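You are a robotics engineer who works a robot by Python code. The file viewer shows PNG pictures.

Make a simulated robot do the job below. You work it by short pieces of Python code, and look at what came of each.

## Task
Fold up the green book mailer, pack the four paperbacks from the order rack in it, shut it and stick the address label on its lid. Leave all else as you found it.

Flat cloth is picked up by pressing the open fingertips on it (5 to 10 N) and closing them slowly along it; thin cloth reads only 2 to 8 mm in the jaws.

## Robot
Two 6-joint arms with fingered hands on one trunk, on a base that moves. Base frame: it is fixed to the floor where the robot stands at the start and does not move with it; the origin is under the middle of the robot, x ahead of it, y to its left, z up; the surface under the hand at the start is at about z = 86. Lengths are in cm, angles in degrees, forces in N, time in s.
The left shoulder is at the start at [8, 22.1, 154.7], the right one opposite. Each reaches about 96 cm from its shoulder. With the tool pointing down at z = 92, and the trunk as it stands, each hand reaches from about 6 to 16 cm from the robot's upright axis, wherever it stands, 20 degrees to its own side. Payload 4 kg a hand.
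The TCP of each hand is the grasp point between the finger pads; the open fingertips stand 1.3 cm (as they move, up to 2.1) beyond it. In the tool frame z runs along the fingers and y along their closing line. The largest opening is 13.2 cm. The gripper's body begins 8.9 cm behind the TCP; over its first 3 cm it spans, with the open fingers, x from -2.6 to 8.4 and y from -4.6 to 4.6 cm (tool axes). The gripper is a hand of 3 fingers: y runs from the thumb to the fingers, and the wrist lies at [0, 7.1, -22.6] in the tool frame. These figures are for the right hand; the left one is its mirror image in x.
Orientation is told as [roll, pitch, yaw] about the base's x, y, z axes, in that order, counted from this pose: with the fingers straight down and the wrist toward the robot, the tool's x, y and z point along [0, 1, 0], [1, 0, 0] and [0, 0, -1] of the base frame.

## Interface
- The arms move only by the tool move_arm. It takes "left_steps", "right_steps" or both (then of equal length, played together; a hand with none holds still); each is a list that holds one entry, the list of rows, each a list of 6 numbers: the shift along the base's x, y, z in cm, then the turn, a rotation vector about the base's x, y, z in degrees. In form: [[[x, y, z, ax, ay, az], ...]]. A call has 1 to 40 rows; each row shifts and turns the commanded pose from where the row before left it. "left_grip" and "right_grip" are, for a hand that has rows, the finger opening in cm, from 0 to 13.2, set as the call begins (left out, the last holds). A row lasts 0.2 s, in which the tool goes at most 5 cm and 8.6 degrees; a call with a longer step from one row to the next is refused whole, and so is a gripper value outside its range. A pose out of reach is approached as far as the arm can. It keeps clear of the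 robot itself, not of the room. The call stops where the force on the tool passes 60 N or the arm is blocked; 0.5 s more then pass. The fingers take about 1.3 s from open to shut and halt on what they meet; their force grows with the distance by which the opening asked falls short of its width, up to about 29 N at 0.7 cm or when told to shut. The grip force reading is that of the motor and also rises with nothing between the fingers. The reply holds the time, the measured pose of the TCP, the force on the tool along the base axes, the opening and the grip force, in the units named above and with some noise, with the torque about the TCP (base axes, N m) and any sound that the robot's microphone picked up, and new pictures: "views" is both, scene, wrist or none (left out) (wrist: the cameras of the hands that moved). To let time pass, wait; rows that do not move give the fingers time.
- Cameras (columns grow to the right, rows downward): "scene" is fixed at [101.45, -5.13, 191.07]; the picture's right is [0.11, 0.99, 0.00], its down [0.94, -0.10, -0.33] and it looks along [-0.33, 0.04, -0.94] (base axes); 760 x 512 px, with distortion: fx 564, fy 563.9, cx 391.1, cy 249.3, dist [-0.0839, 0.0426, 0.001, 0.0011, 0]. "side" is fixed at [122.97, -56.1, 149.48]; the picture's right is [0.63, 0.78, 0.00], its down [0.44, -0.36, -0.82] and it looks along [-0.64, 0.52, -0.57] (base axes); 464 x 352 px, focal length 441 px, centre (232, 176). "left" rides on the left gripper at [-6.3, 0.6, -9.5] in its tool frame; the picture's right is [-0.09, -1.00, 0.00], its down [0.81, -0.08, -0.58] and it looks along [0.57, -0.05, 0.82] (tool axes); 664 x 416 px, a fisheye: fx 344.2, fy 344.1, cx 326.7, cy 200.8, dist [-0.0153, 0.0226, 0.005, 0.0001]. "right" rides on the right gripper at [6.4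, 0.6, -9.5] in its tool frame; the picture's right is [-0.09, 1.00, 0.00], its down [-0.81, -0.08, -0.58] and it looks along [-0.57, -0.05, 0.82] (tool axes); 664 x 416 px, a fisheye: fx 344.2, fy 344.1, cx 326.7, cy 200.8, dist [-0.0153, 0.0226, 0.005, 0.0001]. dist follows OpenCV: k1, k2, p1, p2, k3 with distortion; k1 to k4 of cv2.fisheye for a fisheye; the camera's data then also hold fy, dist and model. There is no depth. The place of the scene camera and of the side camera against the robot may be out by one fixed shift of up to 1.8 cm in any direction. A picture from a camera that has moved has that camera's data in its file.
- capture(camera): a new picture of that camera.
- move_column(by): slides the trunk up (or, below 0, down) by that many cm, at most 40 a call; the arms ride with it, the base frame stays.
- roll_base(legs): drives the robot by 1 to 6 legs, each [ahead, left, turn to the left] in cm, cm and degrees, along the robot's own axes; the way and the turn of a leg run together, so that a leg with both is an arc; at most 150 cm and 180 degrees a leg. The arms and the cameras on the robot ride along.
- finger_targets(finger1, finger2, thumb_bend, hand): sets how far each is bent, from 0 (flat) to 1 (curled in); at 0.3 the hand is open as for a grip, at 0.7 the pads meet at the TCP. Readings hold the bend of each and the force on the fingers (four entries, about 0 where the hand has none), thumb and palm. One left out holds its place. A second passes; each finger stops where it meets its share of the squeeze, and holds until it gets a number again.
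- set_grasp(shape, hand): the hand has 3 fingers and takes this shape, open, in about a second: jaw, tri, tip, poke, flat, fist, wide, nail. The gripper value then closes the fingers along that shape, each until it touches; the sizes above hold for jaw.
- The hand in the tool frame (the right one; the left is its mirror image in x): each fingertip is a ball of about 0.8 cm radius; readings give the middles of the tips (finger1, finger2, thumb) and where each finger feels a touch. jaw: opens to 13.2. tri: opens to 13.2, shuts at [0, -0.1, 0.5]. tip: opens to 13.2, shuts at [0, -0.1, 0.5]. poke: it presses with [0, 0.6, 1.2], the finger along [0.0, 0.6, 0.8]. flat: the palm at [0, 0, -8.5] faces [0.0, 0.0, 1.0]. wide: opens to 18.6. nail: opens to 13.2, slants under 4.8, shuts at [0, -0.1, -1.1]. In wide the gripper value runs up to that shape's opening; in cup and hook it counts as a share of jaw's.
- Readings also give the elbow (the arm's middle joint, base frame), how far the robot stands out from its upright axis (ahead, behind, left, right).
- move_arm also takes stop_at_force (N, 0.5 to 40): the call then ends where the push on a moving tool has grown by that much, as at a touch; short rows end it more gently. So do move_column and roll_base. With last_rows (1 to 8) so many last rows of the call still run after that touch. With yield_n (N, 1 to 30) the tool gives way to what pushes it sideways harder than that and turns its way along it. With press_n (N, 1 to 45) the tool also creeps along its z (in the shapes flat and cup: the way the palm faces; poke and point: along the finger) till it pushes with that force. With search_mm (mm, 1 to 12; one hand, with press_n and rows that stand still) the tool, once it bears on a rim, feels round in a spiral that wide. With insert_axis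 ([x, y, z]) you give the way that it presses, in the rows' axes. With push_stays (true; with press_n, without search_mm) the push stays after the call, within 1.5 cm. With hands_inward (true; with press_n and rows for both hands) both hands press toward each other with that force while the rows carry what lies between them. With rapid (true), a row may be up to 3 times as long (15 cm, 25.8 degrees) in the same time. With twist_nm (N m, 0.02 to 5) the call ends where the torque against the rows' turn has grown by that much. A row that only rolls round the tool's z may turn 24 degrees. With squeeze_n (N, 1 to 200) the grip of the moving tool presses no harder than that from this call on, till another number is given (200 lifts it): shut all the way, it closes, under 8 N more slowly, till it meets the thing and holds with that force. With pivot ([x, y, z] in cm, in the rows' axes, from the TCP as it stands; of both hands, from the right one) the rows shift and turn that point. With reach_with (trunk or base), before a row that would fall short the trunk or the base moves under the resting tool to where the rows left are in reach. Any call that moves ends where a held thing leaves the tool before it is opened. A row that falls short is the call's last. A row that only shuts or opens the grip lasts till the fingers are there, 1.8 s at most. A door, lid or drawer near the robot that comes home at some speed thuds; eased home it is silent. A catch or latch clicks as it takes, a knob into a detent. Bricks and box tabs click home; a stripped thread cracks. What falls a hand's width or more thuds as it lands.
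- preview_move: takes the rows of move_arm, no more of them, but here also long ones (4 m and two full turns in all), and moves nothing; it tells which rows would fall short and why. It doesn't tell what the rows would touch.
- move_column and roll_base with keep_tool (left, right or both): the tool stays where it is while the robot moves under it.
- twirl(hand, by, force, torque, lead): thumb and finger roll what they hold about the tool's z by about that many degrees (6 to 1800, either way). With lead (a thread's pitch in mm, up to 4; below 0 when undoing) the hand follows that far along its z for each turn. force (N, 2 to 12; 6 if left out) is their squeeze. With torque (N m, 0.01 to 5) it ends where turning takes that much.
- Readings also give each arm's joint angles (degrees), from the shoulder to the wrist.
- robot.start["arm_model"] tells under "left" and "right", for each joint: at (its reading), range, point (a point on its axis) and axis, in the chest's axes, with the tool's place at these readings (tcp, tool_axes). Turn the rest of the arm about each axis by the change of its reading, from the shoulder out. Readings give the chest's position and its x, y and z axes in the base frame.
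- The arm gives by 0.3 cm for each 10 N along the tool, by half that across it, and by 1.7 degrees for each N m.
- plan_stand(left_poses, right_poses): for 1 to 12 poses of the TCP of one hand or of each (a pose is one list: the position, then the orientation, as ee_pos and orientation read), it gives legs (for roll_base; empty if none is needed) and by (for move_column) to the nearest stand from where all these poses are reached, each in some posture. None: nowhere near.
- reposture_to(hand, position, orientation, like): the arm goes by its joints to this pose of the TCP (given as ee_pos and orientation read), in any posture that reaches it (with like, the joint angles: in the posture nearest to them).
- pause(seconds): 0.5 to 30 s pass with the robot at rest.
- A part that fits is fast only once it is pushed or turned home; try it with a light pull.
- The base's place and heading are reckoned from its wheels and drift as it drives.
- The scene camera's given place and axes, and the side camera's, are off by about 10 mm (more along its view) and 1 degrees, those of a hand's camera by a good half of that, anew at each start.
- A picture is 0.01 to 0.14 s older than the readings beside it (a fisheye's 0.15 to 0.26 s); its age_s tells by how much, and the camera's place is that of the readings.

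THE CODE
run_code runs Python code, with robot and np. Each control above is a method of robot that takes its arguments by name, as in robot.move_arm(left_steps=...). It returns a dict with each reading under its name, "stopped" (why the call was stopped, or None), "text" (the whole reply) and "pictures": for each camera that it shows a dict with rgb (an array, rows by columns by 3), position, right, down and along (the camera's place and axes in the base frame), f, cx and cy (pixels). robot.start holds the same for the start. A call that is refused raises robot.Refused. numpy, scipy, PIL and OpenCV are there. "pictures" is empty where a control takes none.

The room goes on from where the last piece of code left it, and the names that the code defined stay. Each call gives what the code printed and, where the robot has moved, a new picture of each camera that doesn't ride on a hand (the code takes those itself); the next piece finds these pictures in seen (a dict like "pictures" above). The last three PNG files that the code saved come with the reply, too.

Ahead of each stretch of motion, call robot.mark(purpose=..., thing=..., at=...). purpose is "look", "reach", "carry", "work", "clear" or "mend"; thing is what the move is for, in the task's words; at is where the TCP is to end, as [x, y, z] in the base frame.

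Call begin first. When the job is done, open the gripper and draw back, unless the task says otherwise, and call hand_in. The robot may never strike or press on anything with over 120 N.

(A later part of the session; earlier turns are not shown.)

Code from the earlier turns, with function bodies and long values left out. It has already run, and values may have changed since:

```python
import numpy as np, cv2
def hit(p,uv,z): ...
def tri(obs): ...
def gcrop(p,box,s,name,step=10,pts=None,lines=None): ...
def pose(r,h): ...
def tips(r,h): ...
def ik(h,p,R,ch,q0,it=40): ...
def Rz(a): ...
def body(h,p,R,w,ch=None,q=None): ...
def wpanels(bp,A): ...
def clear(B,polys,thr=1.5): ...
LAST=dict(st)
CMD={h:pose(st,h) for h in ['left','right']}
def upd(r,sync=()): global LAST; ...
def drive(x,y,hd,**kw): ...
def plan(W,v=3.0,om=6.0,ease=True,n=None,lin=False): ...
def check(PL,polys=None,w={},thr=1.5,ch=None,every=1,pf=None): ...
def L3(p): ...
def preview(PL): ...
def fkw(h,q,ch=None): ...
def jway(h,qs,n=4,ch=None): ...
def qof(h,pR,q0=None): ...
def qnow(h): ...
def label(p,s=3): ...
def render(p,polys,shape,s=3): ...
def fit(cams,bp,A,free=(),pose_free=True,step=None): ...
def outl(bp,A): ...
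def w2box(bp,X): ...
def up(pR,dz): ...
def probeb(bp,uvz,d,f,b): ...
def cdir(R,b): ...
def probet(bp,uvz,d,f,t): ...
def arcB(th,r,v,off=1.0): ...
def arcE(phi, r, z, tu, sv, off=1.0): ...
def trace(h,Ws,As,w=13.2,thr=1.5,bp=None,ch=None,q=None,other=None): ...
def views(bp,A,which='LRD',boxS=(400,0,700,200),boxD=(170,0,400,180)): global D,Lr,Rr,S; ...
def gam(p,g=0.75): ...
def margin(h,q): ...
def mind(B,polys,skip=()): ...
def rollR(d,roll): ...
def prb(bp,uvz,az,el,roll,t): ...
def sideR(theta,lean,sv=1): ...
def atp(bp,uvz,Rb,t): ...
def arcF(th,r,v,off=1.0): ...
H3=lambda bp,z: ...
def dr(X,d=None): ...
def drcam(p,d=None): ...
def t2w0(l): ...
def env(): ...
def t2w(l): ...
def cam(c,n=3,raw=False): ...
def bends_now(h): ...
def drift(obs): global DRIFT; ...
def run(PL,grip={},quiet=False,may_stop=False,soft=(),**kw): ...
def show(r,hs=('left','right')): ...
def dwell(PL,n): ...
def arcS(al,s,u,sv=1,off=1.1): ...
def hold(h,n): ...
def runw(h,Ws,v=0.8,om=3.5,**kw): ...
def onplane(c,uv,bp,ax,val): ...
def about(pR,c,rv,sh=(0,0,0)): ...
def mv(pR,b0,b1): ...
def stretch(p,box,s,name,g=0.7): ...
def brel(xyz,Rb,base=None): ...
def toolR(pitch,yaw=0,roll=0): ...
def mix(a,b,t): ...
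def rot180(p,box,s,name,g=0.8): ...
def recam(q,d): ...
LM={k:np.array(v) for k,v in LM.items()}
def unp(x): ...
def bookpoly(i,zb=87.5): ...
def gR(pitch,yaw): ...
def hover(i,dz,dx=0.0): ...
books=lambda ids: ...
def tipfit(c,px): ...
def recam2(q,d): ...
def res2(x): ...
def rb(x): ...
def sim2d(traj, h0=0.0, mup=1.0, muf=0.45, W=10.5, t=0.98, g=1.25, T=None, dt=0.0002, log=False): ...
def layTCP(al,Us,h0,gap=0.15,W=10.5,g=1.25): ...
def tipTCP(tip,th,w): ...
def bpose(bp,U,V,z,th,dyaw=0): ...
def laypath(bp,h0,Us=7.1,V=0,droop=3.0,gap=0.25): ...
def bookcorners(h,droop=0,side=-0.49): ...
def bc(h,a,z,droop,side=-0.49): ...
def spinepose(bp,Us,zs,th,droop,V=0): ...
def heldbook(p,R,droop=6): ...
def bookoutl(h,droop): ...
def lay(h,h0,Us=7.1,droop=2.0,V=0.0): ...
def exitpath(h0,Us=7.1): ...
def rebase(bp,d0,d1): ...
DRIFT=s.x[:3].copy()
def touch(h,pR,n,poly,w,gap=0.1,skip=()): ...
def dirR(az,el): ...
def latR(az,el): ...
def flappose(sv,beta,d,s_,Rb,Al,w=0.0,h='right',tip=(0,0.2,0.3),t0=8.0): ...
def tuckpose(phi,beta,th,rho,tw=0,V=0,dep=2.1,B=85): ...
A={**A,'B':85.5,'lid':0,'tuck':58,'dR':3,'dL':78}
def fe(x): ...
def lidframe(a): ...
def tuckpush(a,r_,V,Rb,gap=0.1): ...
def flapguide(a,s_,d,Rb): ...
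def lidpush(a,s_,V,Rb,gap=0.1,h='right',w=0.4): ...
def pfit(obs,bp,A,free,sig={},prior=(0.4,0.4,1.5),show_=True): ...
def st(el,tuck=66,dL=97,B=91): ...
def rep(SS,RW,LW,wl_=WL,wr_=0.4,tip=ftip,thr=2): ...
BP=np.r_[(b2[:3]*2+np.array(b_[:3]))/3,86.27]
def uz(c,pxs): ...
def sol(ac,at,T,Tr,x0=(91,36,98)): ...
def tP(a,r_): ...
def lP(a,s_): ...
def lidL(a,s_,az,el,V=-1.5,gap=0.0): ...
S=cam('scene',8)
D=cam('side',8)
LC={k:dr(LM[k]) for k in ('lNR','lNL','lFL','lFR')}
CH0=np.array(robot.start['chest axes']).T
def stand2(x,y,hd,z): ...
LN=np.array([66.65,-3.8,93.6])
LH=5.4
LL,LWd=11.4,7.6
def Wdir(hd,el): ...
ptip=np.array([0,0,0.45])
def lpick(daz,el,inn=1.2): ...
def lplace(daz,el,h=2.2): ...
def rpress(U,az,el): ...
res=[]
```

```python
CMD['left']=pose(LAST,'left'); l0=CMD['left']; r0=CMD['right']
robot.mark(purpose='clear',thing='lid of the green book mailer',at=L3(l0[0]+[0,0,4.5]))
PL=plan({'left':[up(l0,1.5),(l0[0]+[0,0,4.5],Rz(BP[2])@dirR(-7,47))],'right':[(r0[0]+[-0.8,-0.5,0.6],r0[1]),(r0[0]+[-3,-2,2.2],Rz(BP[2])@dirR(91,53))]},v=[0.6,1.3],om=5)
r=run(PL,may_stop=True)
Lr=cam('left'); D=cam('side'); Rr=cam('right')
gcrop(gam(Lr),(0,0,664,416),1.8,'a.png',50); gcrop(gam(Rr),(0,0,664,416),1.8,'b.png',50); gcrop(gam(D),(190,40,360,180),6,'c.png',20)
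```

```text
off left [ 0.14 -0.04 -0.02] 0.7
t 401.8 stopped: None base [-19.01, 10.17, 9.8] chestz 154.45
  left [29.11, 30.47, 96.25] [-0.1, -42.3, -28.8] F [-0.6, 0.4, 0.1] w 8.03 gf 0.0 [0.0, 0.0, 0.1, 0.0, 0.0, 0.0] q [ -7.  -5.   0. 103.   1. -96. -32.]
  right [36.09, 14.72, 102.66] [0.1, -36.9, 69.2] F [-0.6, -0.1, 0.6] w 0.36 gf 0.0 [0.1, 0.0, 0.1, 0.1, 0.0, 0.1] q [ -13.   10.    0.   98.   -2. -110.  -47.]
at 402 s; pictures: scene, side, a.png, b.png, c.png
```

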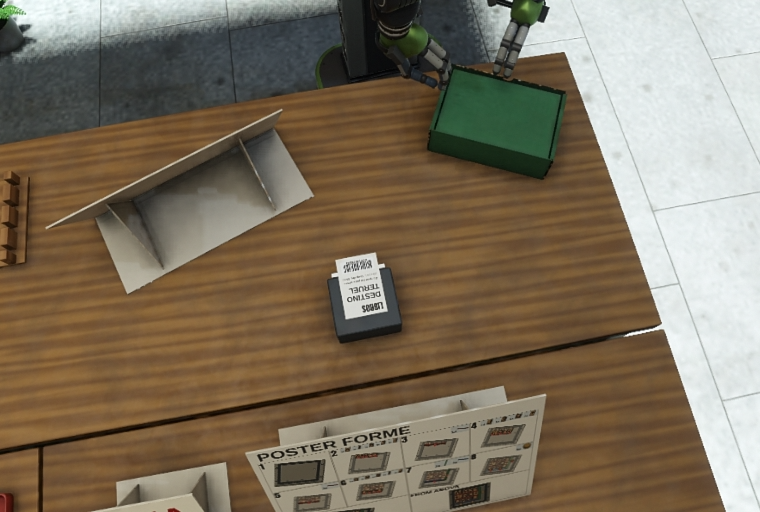

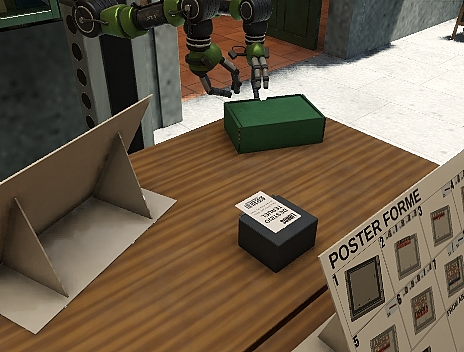

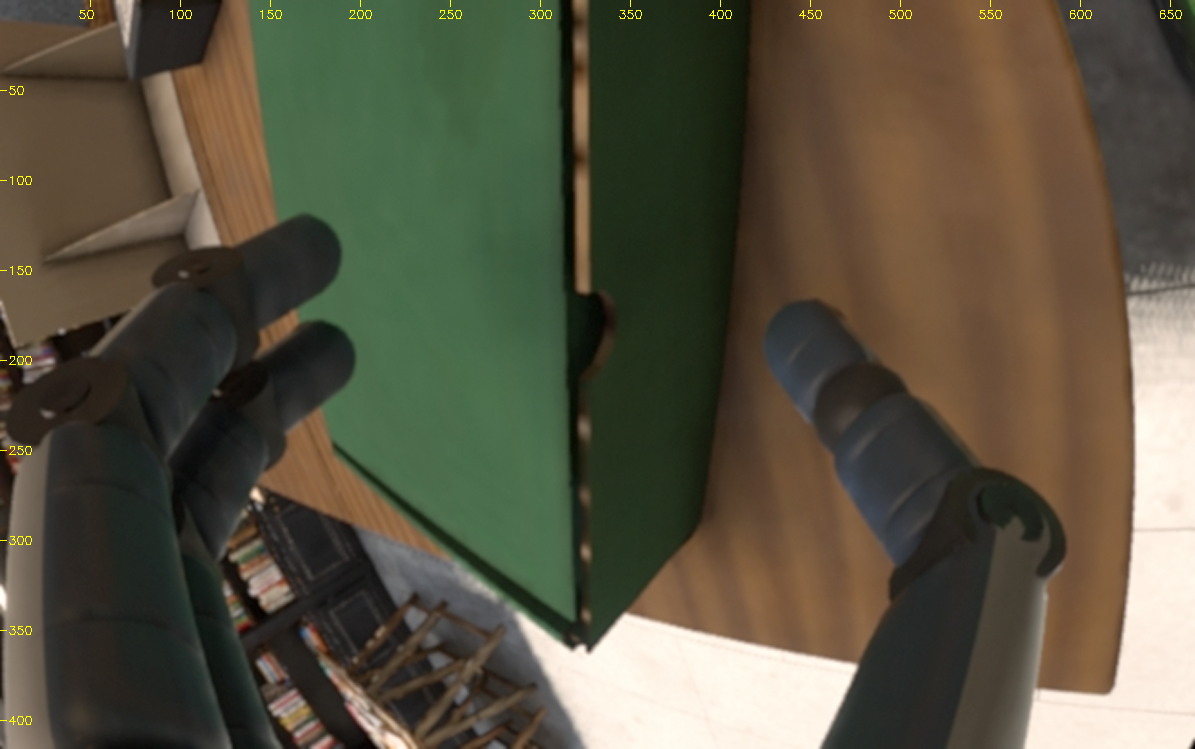

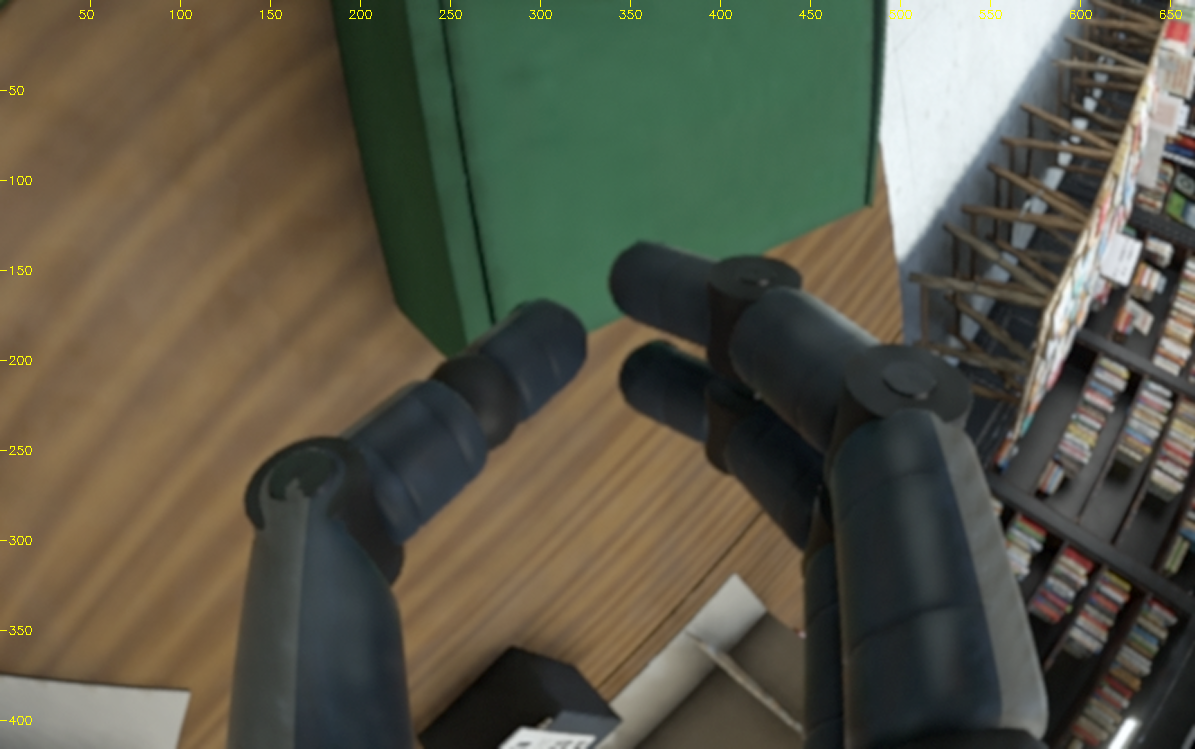

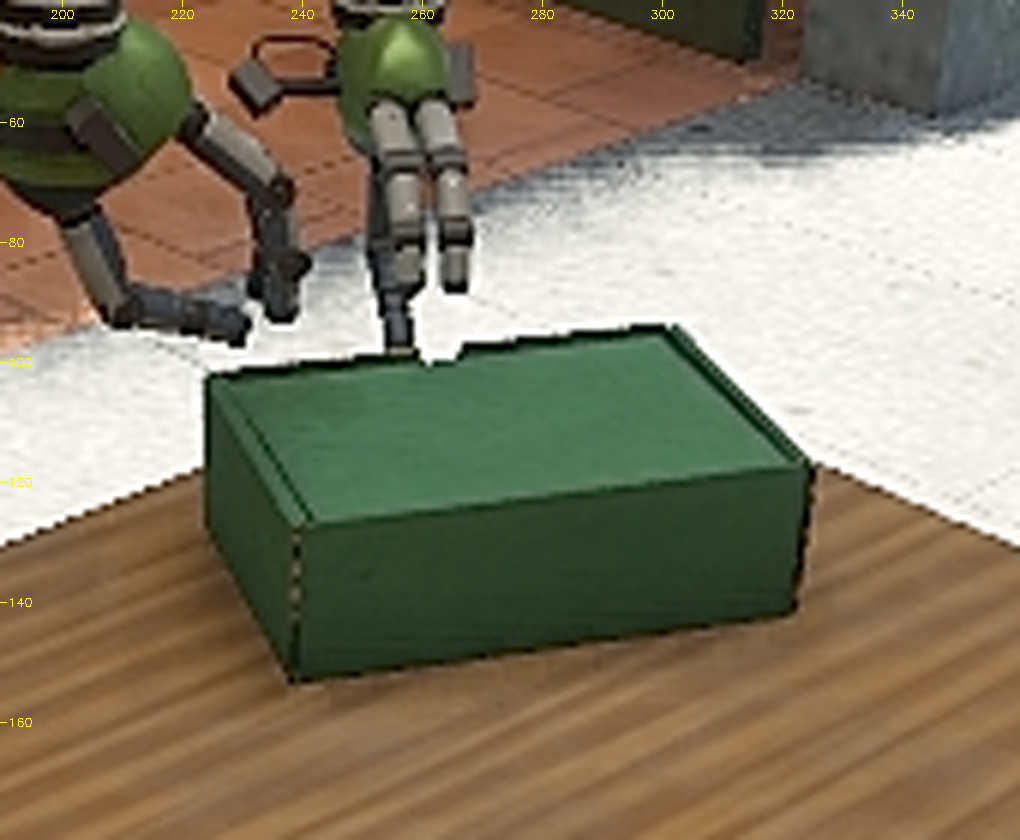

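```python
S=cam('scene',4); D=cam('side',4)
A.update(B=90,lid=92.5,tuck=86,dL=91,dR=97,F=86)
b_,_=fit([S,D],BP,A); print(BP, DRIFT)
BASE2=(-13.5,0,0); CZ=145.3; dz=LAST['chest position'][2]-CZ
lrel=((65.5,8,102+dz),Wdir(-8,24)); rrel=((37,-12,102+dz),Wdir(48,40))
l0=CMD['left']; r0=CMD['right']
Lc_=brel(*lrel); Rc_=brel(*rrel)
PL=plan({'left':[(l0[0]+[1.5,0,7],mix(l0,Lc_,0.3)[1]),Lc_],'right':[(mix(r0,Rc_,0.45)[0],mix(r0,Rc_,0.55)[1]),Rc_]},v=3.2,om=6)
check(PL,wpanels(BP,A),w={'left':4,'right':0.4},thr=2.5); print(preview(PL))
# the drive and the lowering
E={**env(),**wpanels(BP,A)}; b0=np.array(LAST['robot x, y, heading'])
for t,zz in [(0,0),(0.33,0),(0.66,0),(1,0),(1,0.5),(1,1)]:
    b=b0+(np.array(BASE2)-b0)*t; ch=stand2(*b,LAST['chest position'][2]-dz*zz); out=[]
    for h,rel,q0 in (('left',lrel,[-15,35,0,50,-10,-60,10]),('right',rrel,[-10,0,0,110,0,-100,-40])):
        p,R=brel(*rel,base=b); p=p-[0,0,dz*zz]; q,e=ik(h,p,R,ch,np.array(q0,float),100); out.append((h,np.round(q).tolist(),clear(body(h,p,R,3,ch,q),E,6)))
    print(t,zz,out)
ch=stand2(*BASE2,CZ); q,e=ik('left',*lpick(-8,15),ch,np.array([-25,35,0,50,-18,-55,30.]),100); print(np.round(q),e,clear(body('left',*lpick(-8,15),3,ch,q),E,7))
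```

```text
fit [ 39.01  27.89 -21.81  86.27] {'B': 90, 'lid': 92, 'dL': 91, 'eBL': 90, 'F': 86, 'eFL': 90, 'SL': 90, 'IL': 180, 'eFR': 90, 'eBR': 90, 'SR': 90, 'IR': 180, 'tuck': 86, 'dR': 97}
[ 38.67  27.99 -21.87  86.27] [-2.39  1.76  1.55]
0  left ['F:thd:1.7']
1  left ['F:thd:2.1']
2  right IK e=0.0 q=[ -11.   -1.    0.  114.    1. -112.  -44.]
3  right IK e=0.0 q=[  -9.   -5.    0.  120.    3. -111.  -43.]
4  right IK e=0.0 q=[  -8.   -9.    0.  125.    4. -112.  -42.]
5  right IK e=0.0 q=[  -7.  -13.    0.  130.    5. -112.  -42.]
6  right IK e=0.0 q=[  -5.  -16.    0.  134.    6. -112.  -43.]
7  right IK e=0.0 q=[  -3.  -20.    0.  138.    7. -111.  -43.]
rows 10 min joint margin 3 end q {'left': array([-16.,   7.,   0., 104.,  -4., -86.,   8.]), 'right': array([  -1.,  -23.,    0.,  141.,    8., -111.,  -44.])}
every row is in reach
left fingertips at the last pose, as now bent (base frame): [[46.7, 28.1, 115.2], [46.6, 30.5, 115.2], [42.5, 29.2, 106.4]]
right fingertips at the last pose, as now bent (base frame): [[19.0, 6.2, 111.6], [21.1, 4.9, 111.5], [19.3, 4.3, 109.9]]
0 0 [('left', [-16.0, 7.0, 0.0, 104.0, -4.0, -86.0, 8.0], []), ('right', [-1.0, -24.0, 0.0, 141.0, 8.0, -111.0, -44.0], [])]
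0.33 0 [('left', [-16.0, 7.0, 0.0, 104.0, -4.0, -86.0, 8.0], []), ('right', [-1.0, -24.0, 0.0, 141.0, 8.0, -111.0, -44.0], [])]
0.66 0 [('left', [-16.0, 7.0, 0.0, 104.0, -4.0, -86.0, 8.0], []), ('right', [-1.0, -24.0, 0.0, 141.0, 8.0, -111.0, -44.0], [])]
1 0 [('left', [-16.0, 7.0, 0.0, 104.0, -4.0, -86.0, 8.0], []), ('right', [-1.0, -24.0, 0.0, 141.0, 8.0, -111.0, -44.0], [])]
1 0.5 [('left', [-16.0, 7.0, 0.0, 104.0, -4.0, -86.0, 8.0], []), ('right', [-1.0, -24.0, 0.0, 141.0, 8.0, -111.0, -44.0], [])]
1 1 [('left', [-16.0, 7.0, 0.0, 104.0, -4.0, -86.0, 8.0], []), ('right', [-1.0, -24.0, 0.0, 141.0, 8.0, -111.0, -44.0], [])]
[-25.  39.   0.  37. -18. -44.  32.] 0.0003913853720248882 ['table:thp:3.4', 'card:wrist:5.8', 'disp:f1d:1.2']
at 402 s; pictures: scene, side
```

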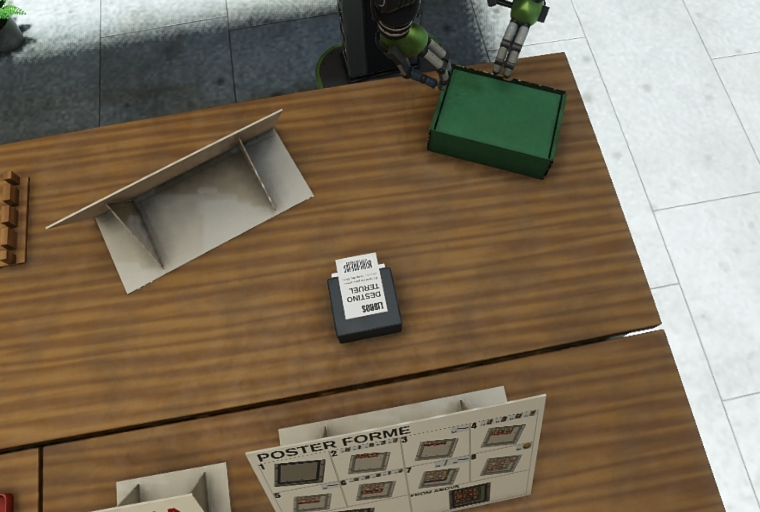

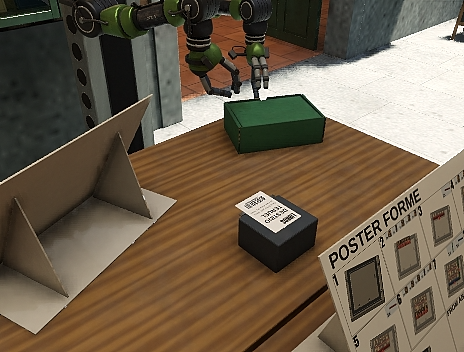

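```python
rrel=((39.5,-13,100+dz),Wdir(48,37)); Rc_=brel(*rrel)
PL=plan({'left':[(l0[0]+[1.0,0,7],mix(l0,Lc_,0.3)[1]),Lc_],'right':[(mix(r0,Rc_,0.45)[0],mix(r0,Rc_,0.55)[1]),Rc_]},v=3.2,om=6)
check(PL,wpanels(BP,A),w={'left':3.5,'right':0.4},thr=1.5)
robot.mark(purpose='reach',thing='address label',at=L3(lpick(-8,15)[0]))
r=run(PL,grip={'left':3.5})
D0_=DRIFT.copy(); BP0_=BP.copy()
r=drive(*BASE2)
assert r['stopped'] is None
r=upd(robot.move_column(by=float(CZ-LAST['chest position'][2])),('left','right')); show(r)
S=cam('scene',3); D=cam('side',3); Lr=cam('left',3)
tp=np.r_[tips(LAST,'left'),tips(LAST,'right')]
gcrop(gam(S),(280,40,480,240),5,'a.png',10,pts=tp); gcrop(gam(D),(120,20,320,220),5,'b.png',10,pts=tp)
lab=np.array([LN+Rz(LH)@[a,b,0] for a,b in ((0,-3.8),(0,3.8),(LL,3.8),(LL,-3.8),(0,-3.8))])
gcrop(gam(Lr),(0,0,664,416),1.8,'c.png',50,lines=[lab])
```

```text
rows 10 min joint margin 5 end q {'left': array([-16.,   7.,   0., 104.,  -4., -86.,   8.]), 'right': array([   3.,  -22.,    0.,  135.,   10., -105.,  -48.])}
  off left [ 0.01  0.2  -0.28] 0.9
t 404.9 stopped: None base [-19.01, 10.17, 9.8] chestz 154.55
  left [44.18, 29.4, 110.87] [0.0, -65.1, 1.8] F [0.7, 0.5, 0.1] w 3.36 gf 0.0 [0.0, 0.1, 0.1, 0.0, 0.0, 0.0] q [-16.   7.   0. 104.  -4. -87.   8.]
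  right [22.29, 3.95, 109.22] [0.2, -52.9, 57.8] F [0.3, -0.6, -0.4] w 0.35 gf 0.0 [0.1, 0.0, 0.0, 0.0, 0.0, 0.0] q [   4.  -22.    0.  136.   11. -105.  -48.]
t 407.0 stopped: None base [-13.4, -0.15, 0.1] chestz 154.37
  left [52.04, 7.68, 110.91] [-0.1, -65.1, -8.3] F [-0.7, 0.4, 0.5] w 3.36 gf 0.1 [0.0, 0.0, 0.1, 0.0, 0.0, 0.1] q [-16.   7.   0. 104.  -4. -87.   8.]
  right [25.83, -13.44, 109.2] [0.0, -52.8, 47.8] F [-0.3, 0.0, -0.7] w 0.35 gf 0.1 [0.1, 0.0, 0.1, 0.0, 0.0, 0.0] q [   4.  -22.    0.  136.   10. -105.  -48.]
t 408.7 stopped: None base [-13.39, -0.16, 0.1] chestz 145.37
  left [51.96, 7.53, 101.86] [0.0, -65.2, -8.2] F [-0.5, 0.1, 0.5] w 3.36 gf 0.0 [0.0, 0.0, 0.0, 0.0, 0.1, 0.0] q [-16.   7.   0. 104.  -4. -87.   8.]
  right [25.98, -13.61, 100.19] [0.1, -52.8, 47.7] F [-0.6, -0.2, 0.1] w 0.35 gf 0.0 [0.0, 0.0, 0.1, 0.0, 0.0, 0.0] q [   4.  -22.    0.  136.   11. -105.  -48.]
at 409 s; pictures: scene, side, a.png, b.png, c.png
```

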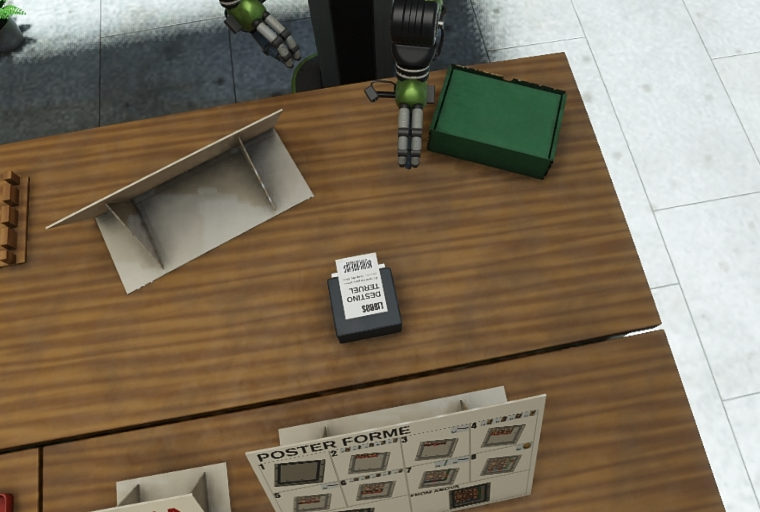

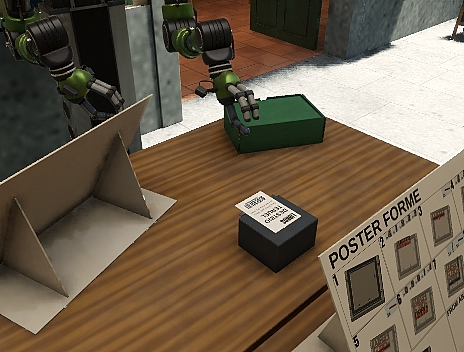

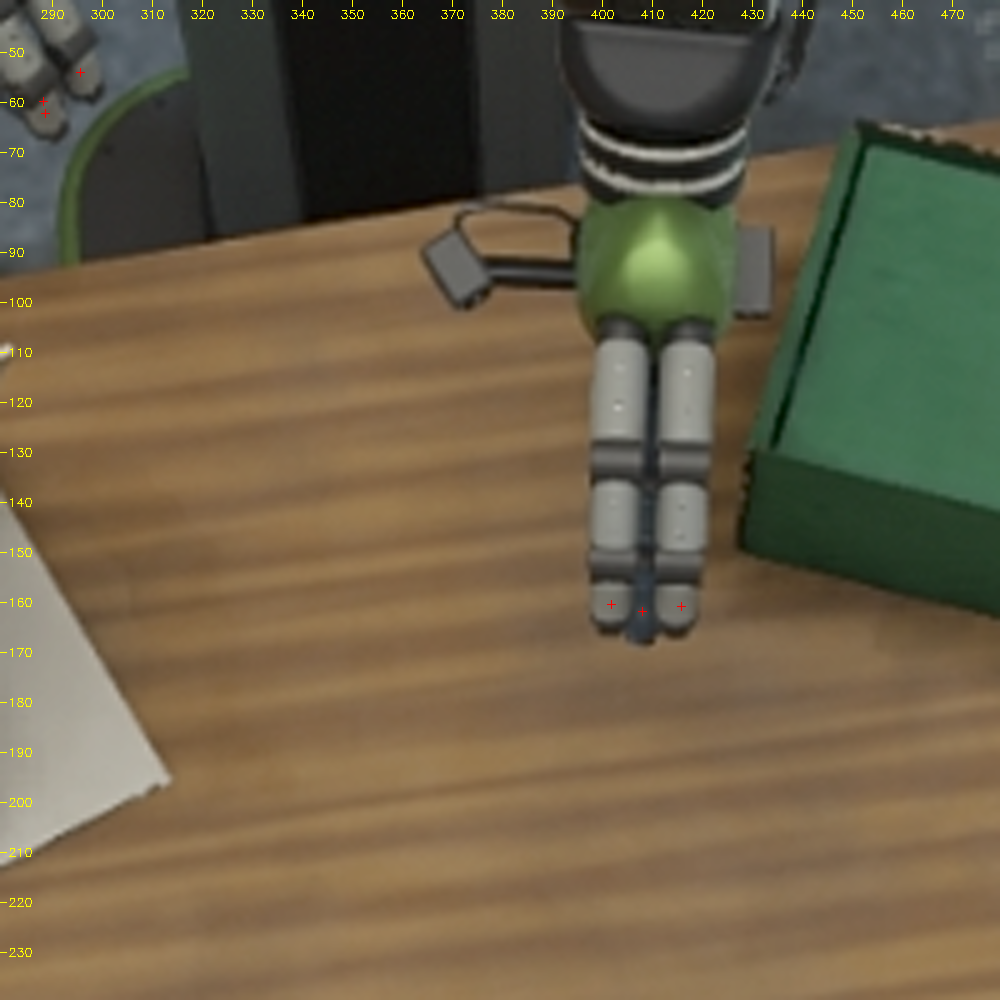

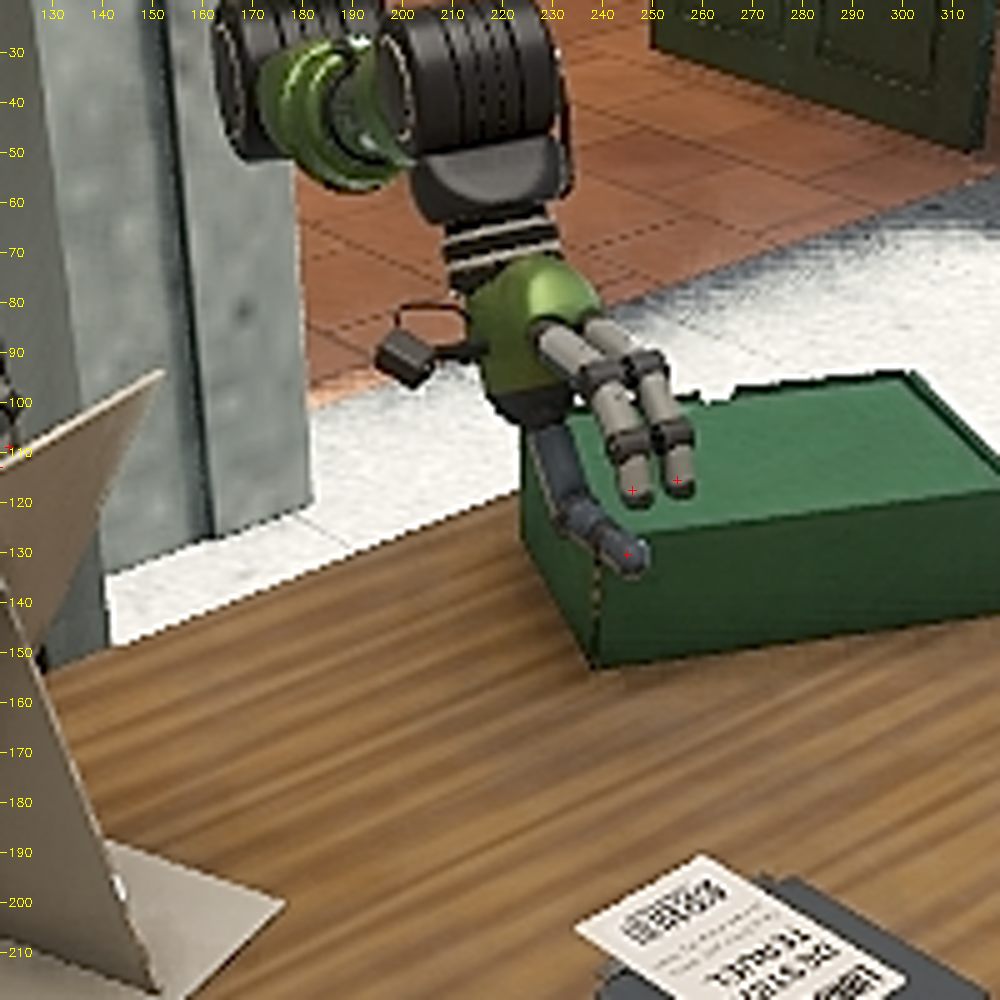

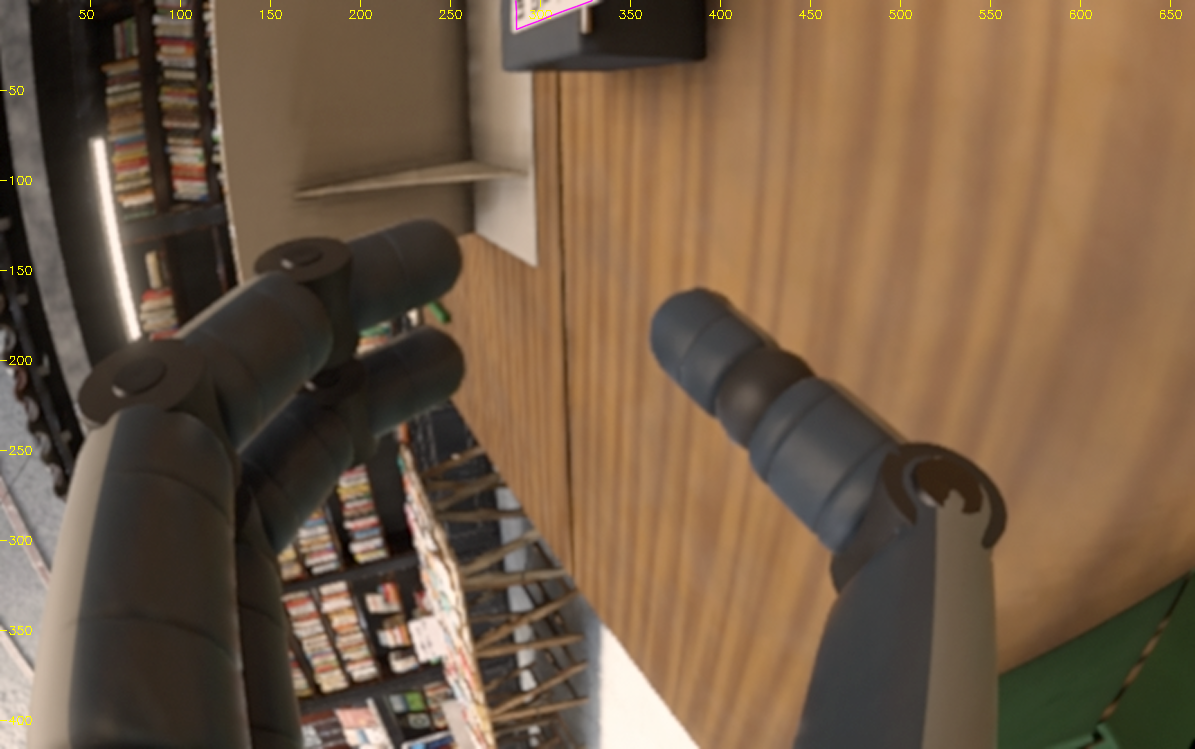

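```python
G0=lpick(-6,14,inn=-2.2); l0=CMD['left']
mid=lpick(-8,17,inn=-6.5); mid=(mid[0]+[0,1.2,1.6],mid[1])
PL=plan({'left':[mid,G0]},v=[2.8,1.8],om=6); check(PL,wpanels(BP,A),thr=3)
r=run(PL,may_stop=True)
S=cam('scene',4); D=cam('side',4); Lr=cam('left',4); tp=tips(LAST,'left')
gcrop(gam(S),(305,200,415,330),7,'a.png',10,pts=tp,lines=[lab]); gcrop(gam(D),(190,140,320,260),7,'b.png',10,pts=tp,lines=[lab])
gcrop(Lr,(0,0,664,416),1.8,'c.png',50,lines=[lab],pts=tp)
```

```text
7  left ['disp:f2d:2.8']
8  left ['disp:f2d:1.8']
9  left ['disp:f2d:1.5']
rows 10 min joint margin 30 end q {'left': array([-27.,  31.,   0.,  49., -20., -50.,  36.])}
t 411.3 stopped: None base [-13.39, -0.16, 0.1] chestz 145.38
  left [64.06, -3.84, 93.73] [0.4, -76.1, -0.9] F [0.5, -0.4, 0.0] w 3.36 gf 0.0 [0.0, 0.0, 0.1, 0.0, 0.0, 0.0] q [-27.  30.   0.  51. -20. -50.  36.]
at 411 s; pictures: scene, side, a.png, b.png, c.png
```

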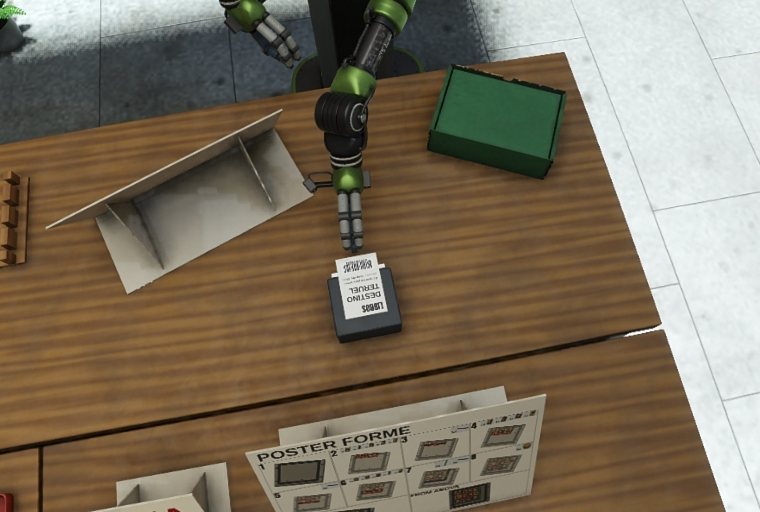

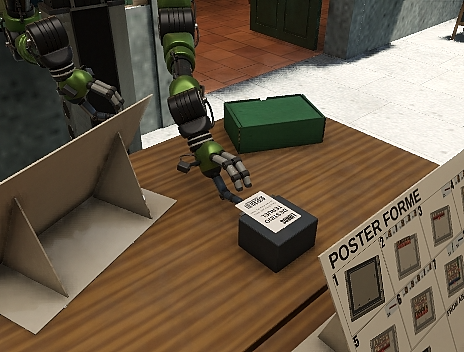

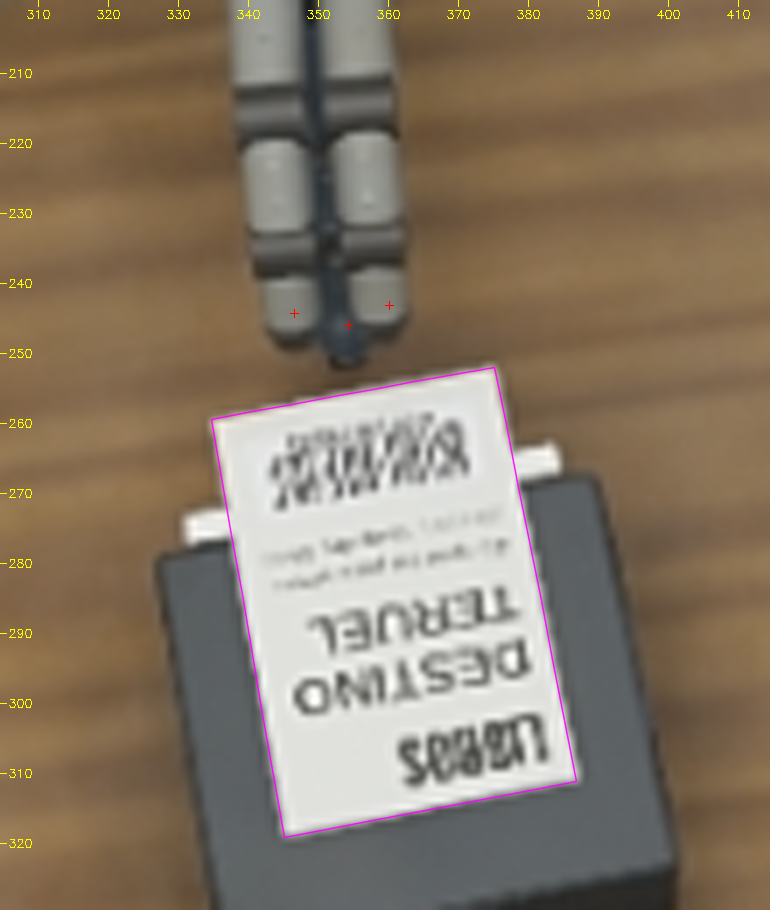

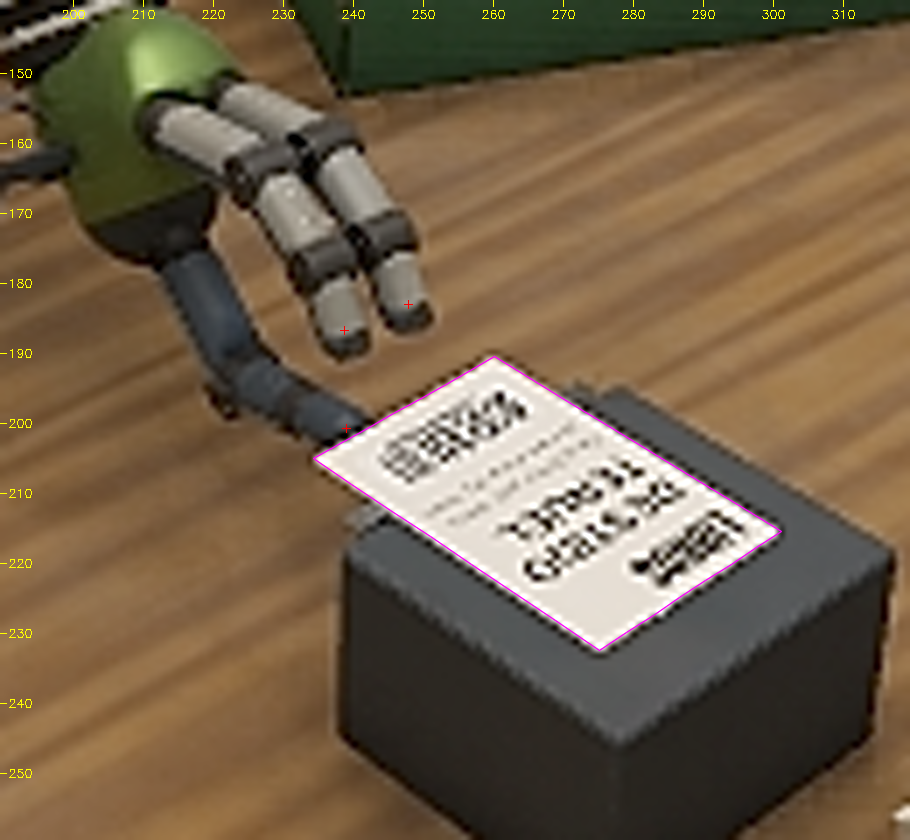

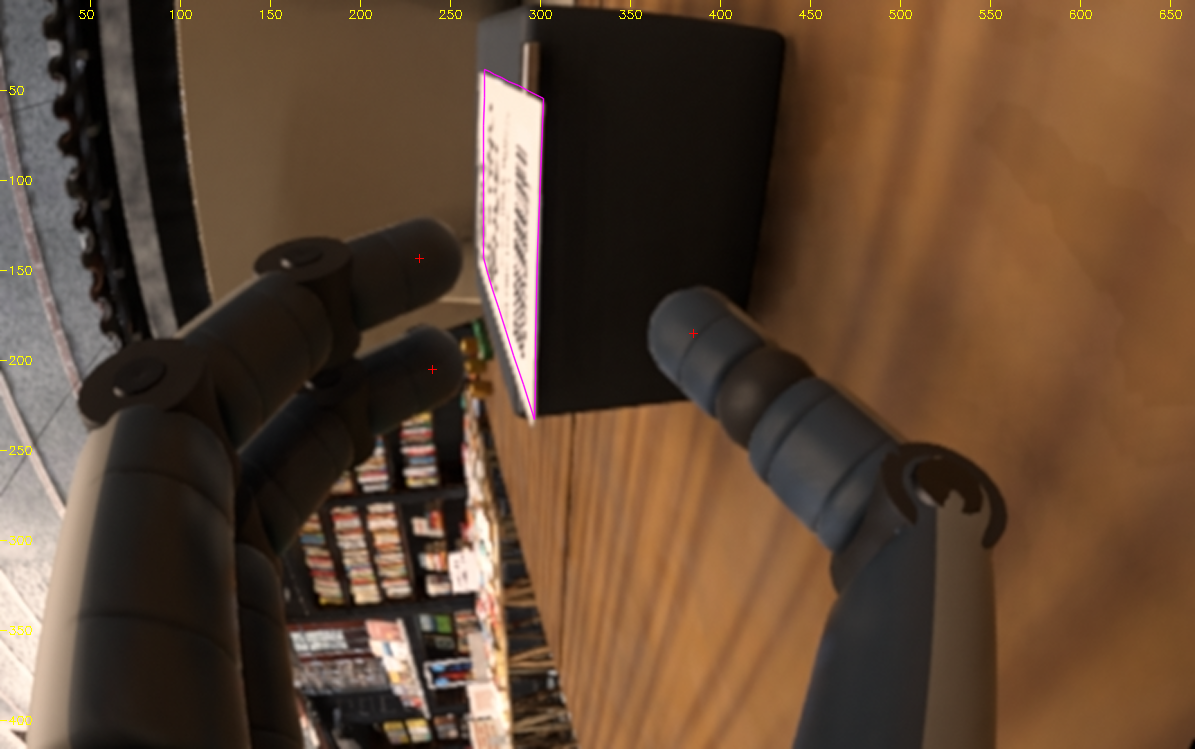

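```python
print(LAST['left_fingertips'])
LN=np.array([66.62,-3.75,93.63])
G=lpick(-5,13,inn=1.1)
r=run(plan({'left':[G]},v=1.0,om=4),may_stop=True); print(r.get('left_touch'))
r=upd(robot.move_arm(left_steps=[[[0]*6]],left_grip=0,squeeze_n=14)); show(r,['left']); print(r['left_fingertips'],r.get('left_touch'))
S=cam('scene',3); D=cam('side',3); Lr=cam('left',3); tp=tips(LAST,'left'); print(np.round((tp-LN)@Rz(LH),2))
gcrop(gam(S),(305,200,415,330),7,'a.png',10,lines=[lab]); gcrop(gam(D),(190,140,320,260),7,'b.png',10,lines=[lab])
gcrop(Lr,(0,0,664,416),1.8,'c.png',50)
```

```text
[[-1.22, 2.57, 0.52], [1.25, 2.46, 0.5], [-0.04, -2.59, 0.44]]
t 413.0 stopped: None base [-13.39, -0.16, 0.1] chestz 145.38
  left [67.45, -3.68, 93.87] [0.4, -77.0, -0.1] F [0.2, 0.1, 0.6] w 3.36 gf 0.0 [0.0, 0.0, 0.1, 0.1, 0.0, 0.0] q [-26.  38.   0.  37. -23. -44.  39.]
None
t 414.9 stopped: None base [-13.39, -0.16, 0.1] chestz 145.38
  left [67.45, -3.68, 93.89] [0.5, -77.1, 0.2] F [-0.3, 0.0, 0.6] w 0.0 gf 13.9 [6.2, 6.9, 0.0, 0.0, 12.8, 0.0] q [-26.  38.   0.  37. -23. -44.  39.]
[[-1.17, 0.8, 0.55], [1.22, 0.79, 0.54], [0.0, -0.43, 0.33]] [[-1.21, 0.15, 0.57], [1.09, 0.27, 0.54], [0.0, 0.1, 0.26]]
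[[ 1.45 -1.23  0.91]
 [ 1.63  1.15  0.91]
 [ 1.06 -0.03 -0.23]]
at 415 s; pictures: scene, side, a.png, b.png, c.png
```

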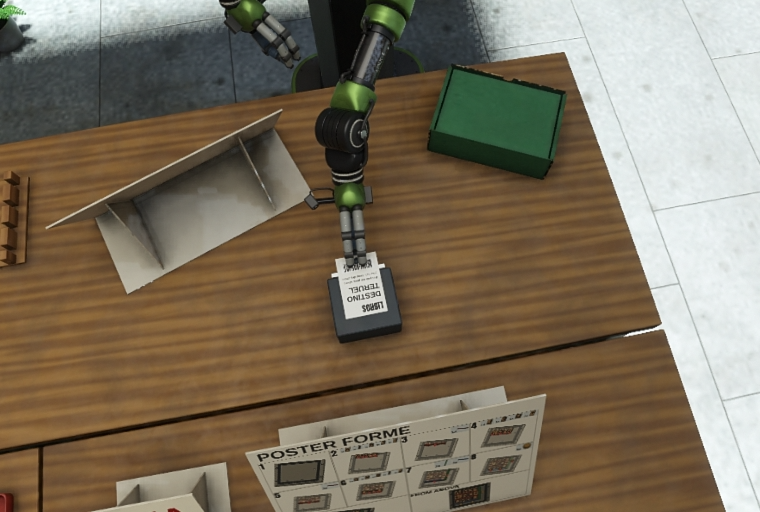

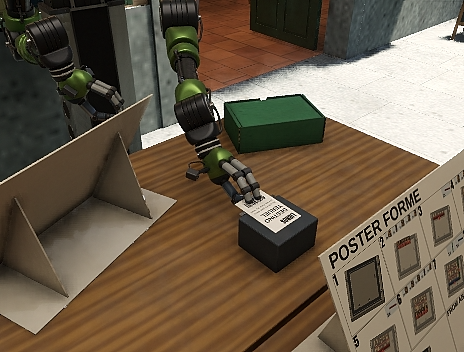

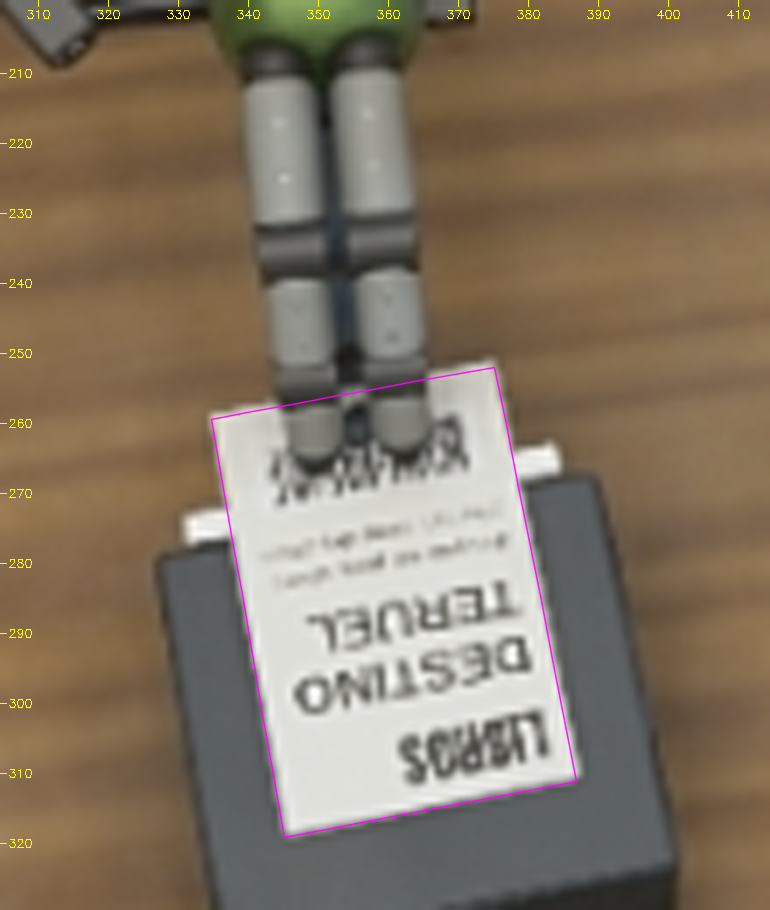

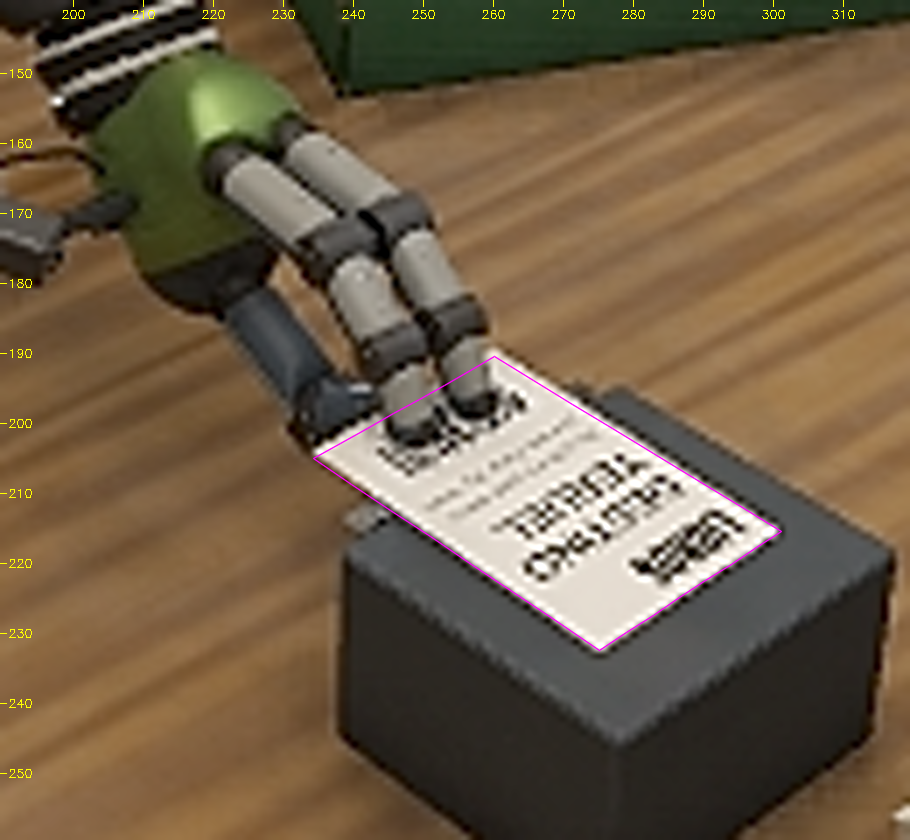

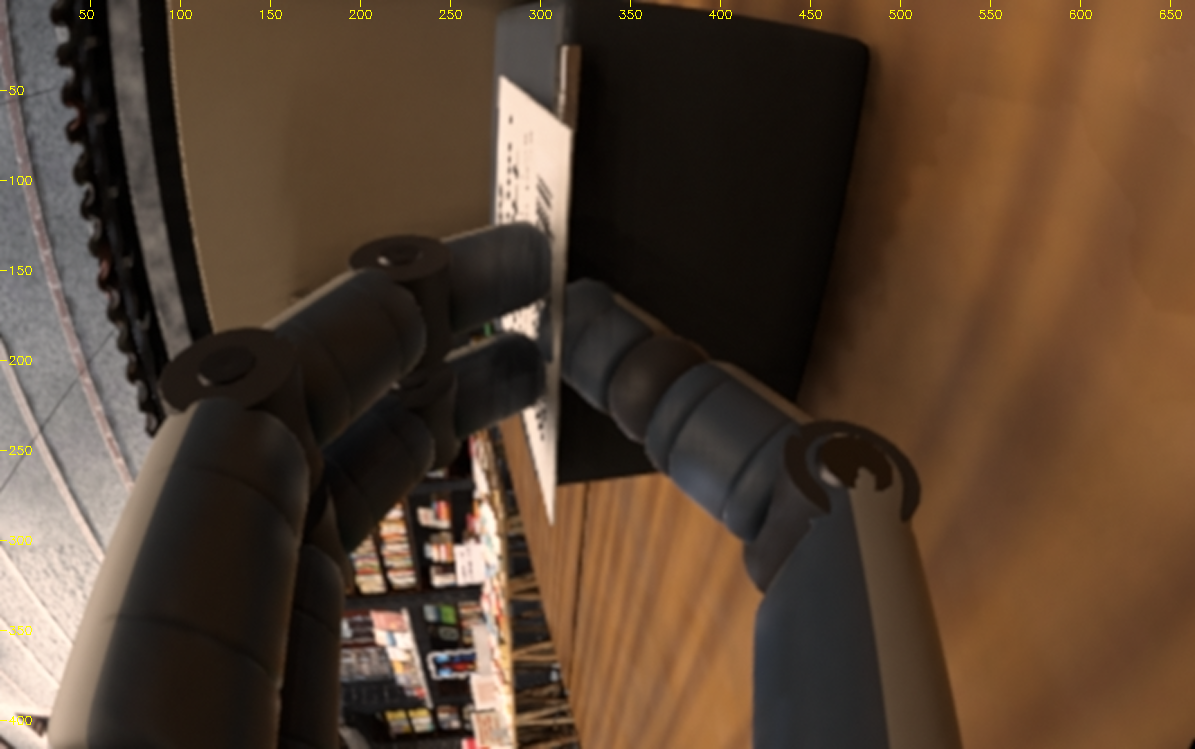

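```python
robot.mark(purpose='carry',thing='address label',at=L3(lplace(-5,25)[0]))
l0=CMD['left']
PL=plan({'left':[(l0[0]+Rz(LH)@[-0.3,0,1.8],l0[1]),(l0[0]+Rz(LH)@[-1.5,0,5.0],l0[1])]},v=[0.5,0.8],om=4)
r=run(PL,may_stop=True,stop_at_force=6); print(r['left_fingertips'],r.get('left_touch'))
S=cam('scene',3); D=cam('side',3); Lr=cam('left',3)
gcrop(gam(S),(305,200,415,330),7,'a.png',10,lines=[lab]); gcrop(gam(D),(190,130,330,260),7,'b.png',10,lines=[lab])
gcrop(Lr,(0,0,664,416),1.8,'c.png',50)
```

```text
t 417.7 stopped: None base [-13.39, -0.16, 0.1] chestz 145.38
  left [65.98, -3.74, 98.7] [0.5, -77.0, -0.1] F [0.0, 0.0, -0.5] w 0.0 gf 14.3 [6.2, 6.5, 0.1, 0.1, 12.8, 0.0] q [-27.  32.   0.  57. -20. -56.  34.]
[[-1.17, 0.8, 0.55], [1.22, 0.79, 0.54], [0.0, -0.43, 0.33]] [[-1.27, 0.2, 0.31], [1.07, 0.14, 0.49], [0.01, 0.26, 0.35]]
at 418 s; pictures: scene, side, a.png, b.png, c.png
```

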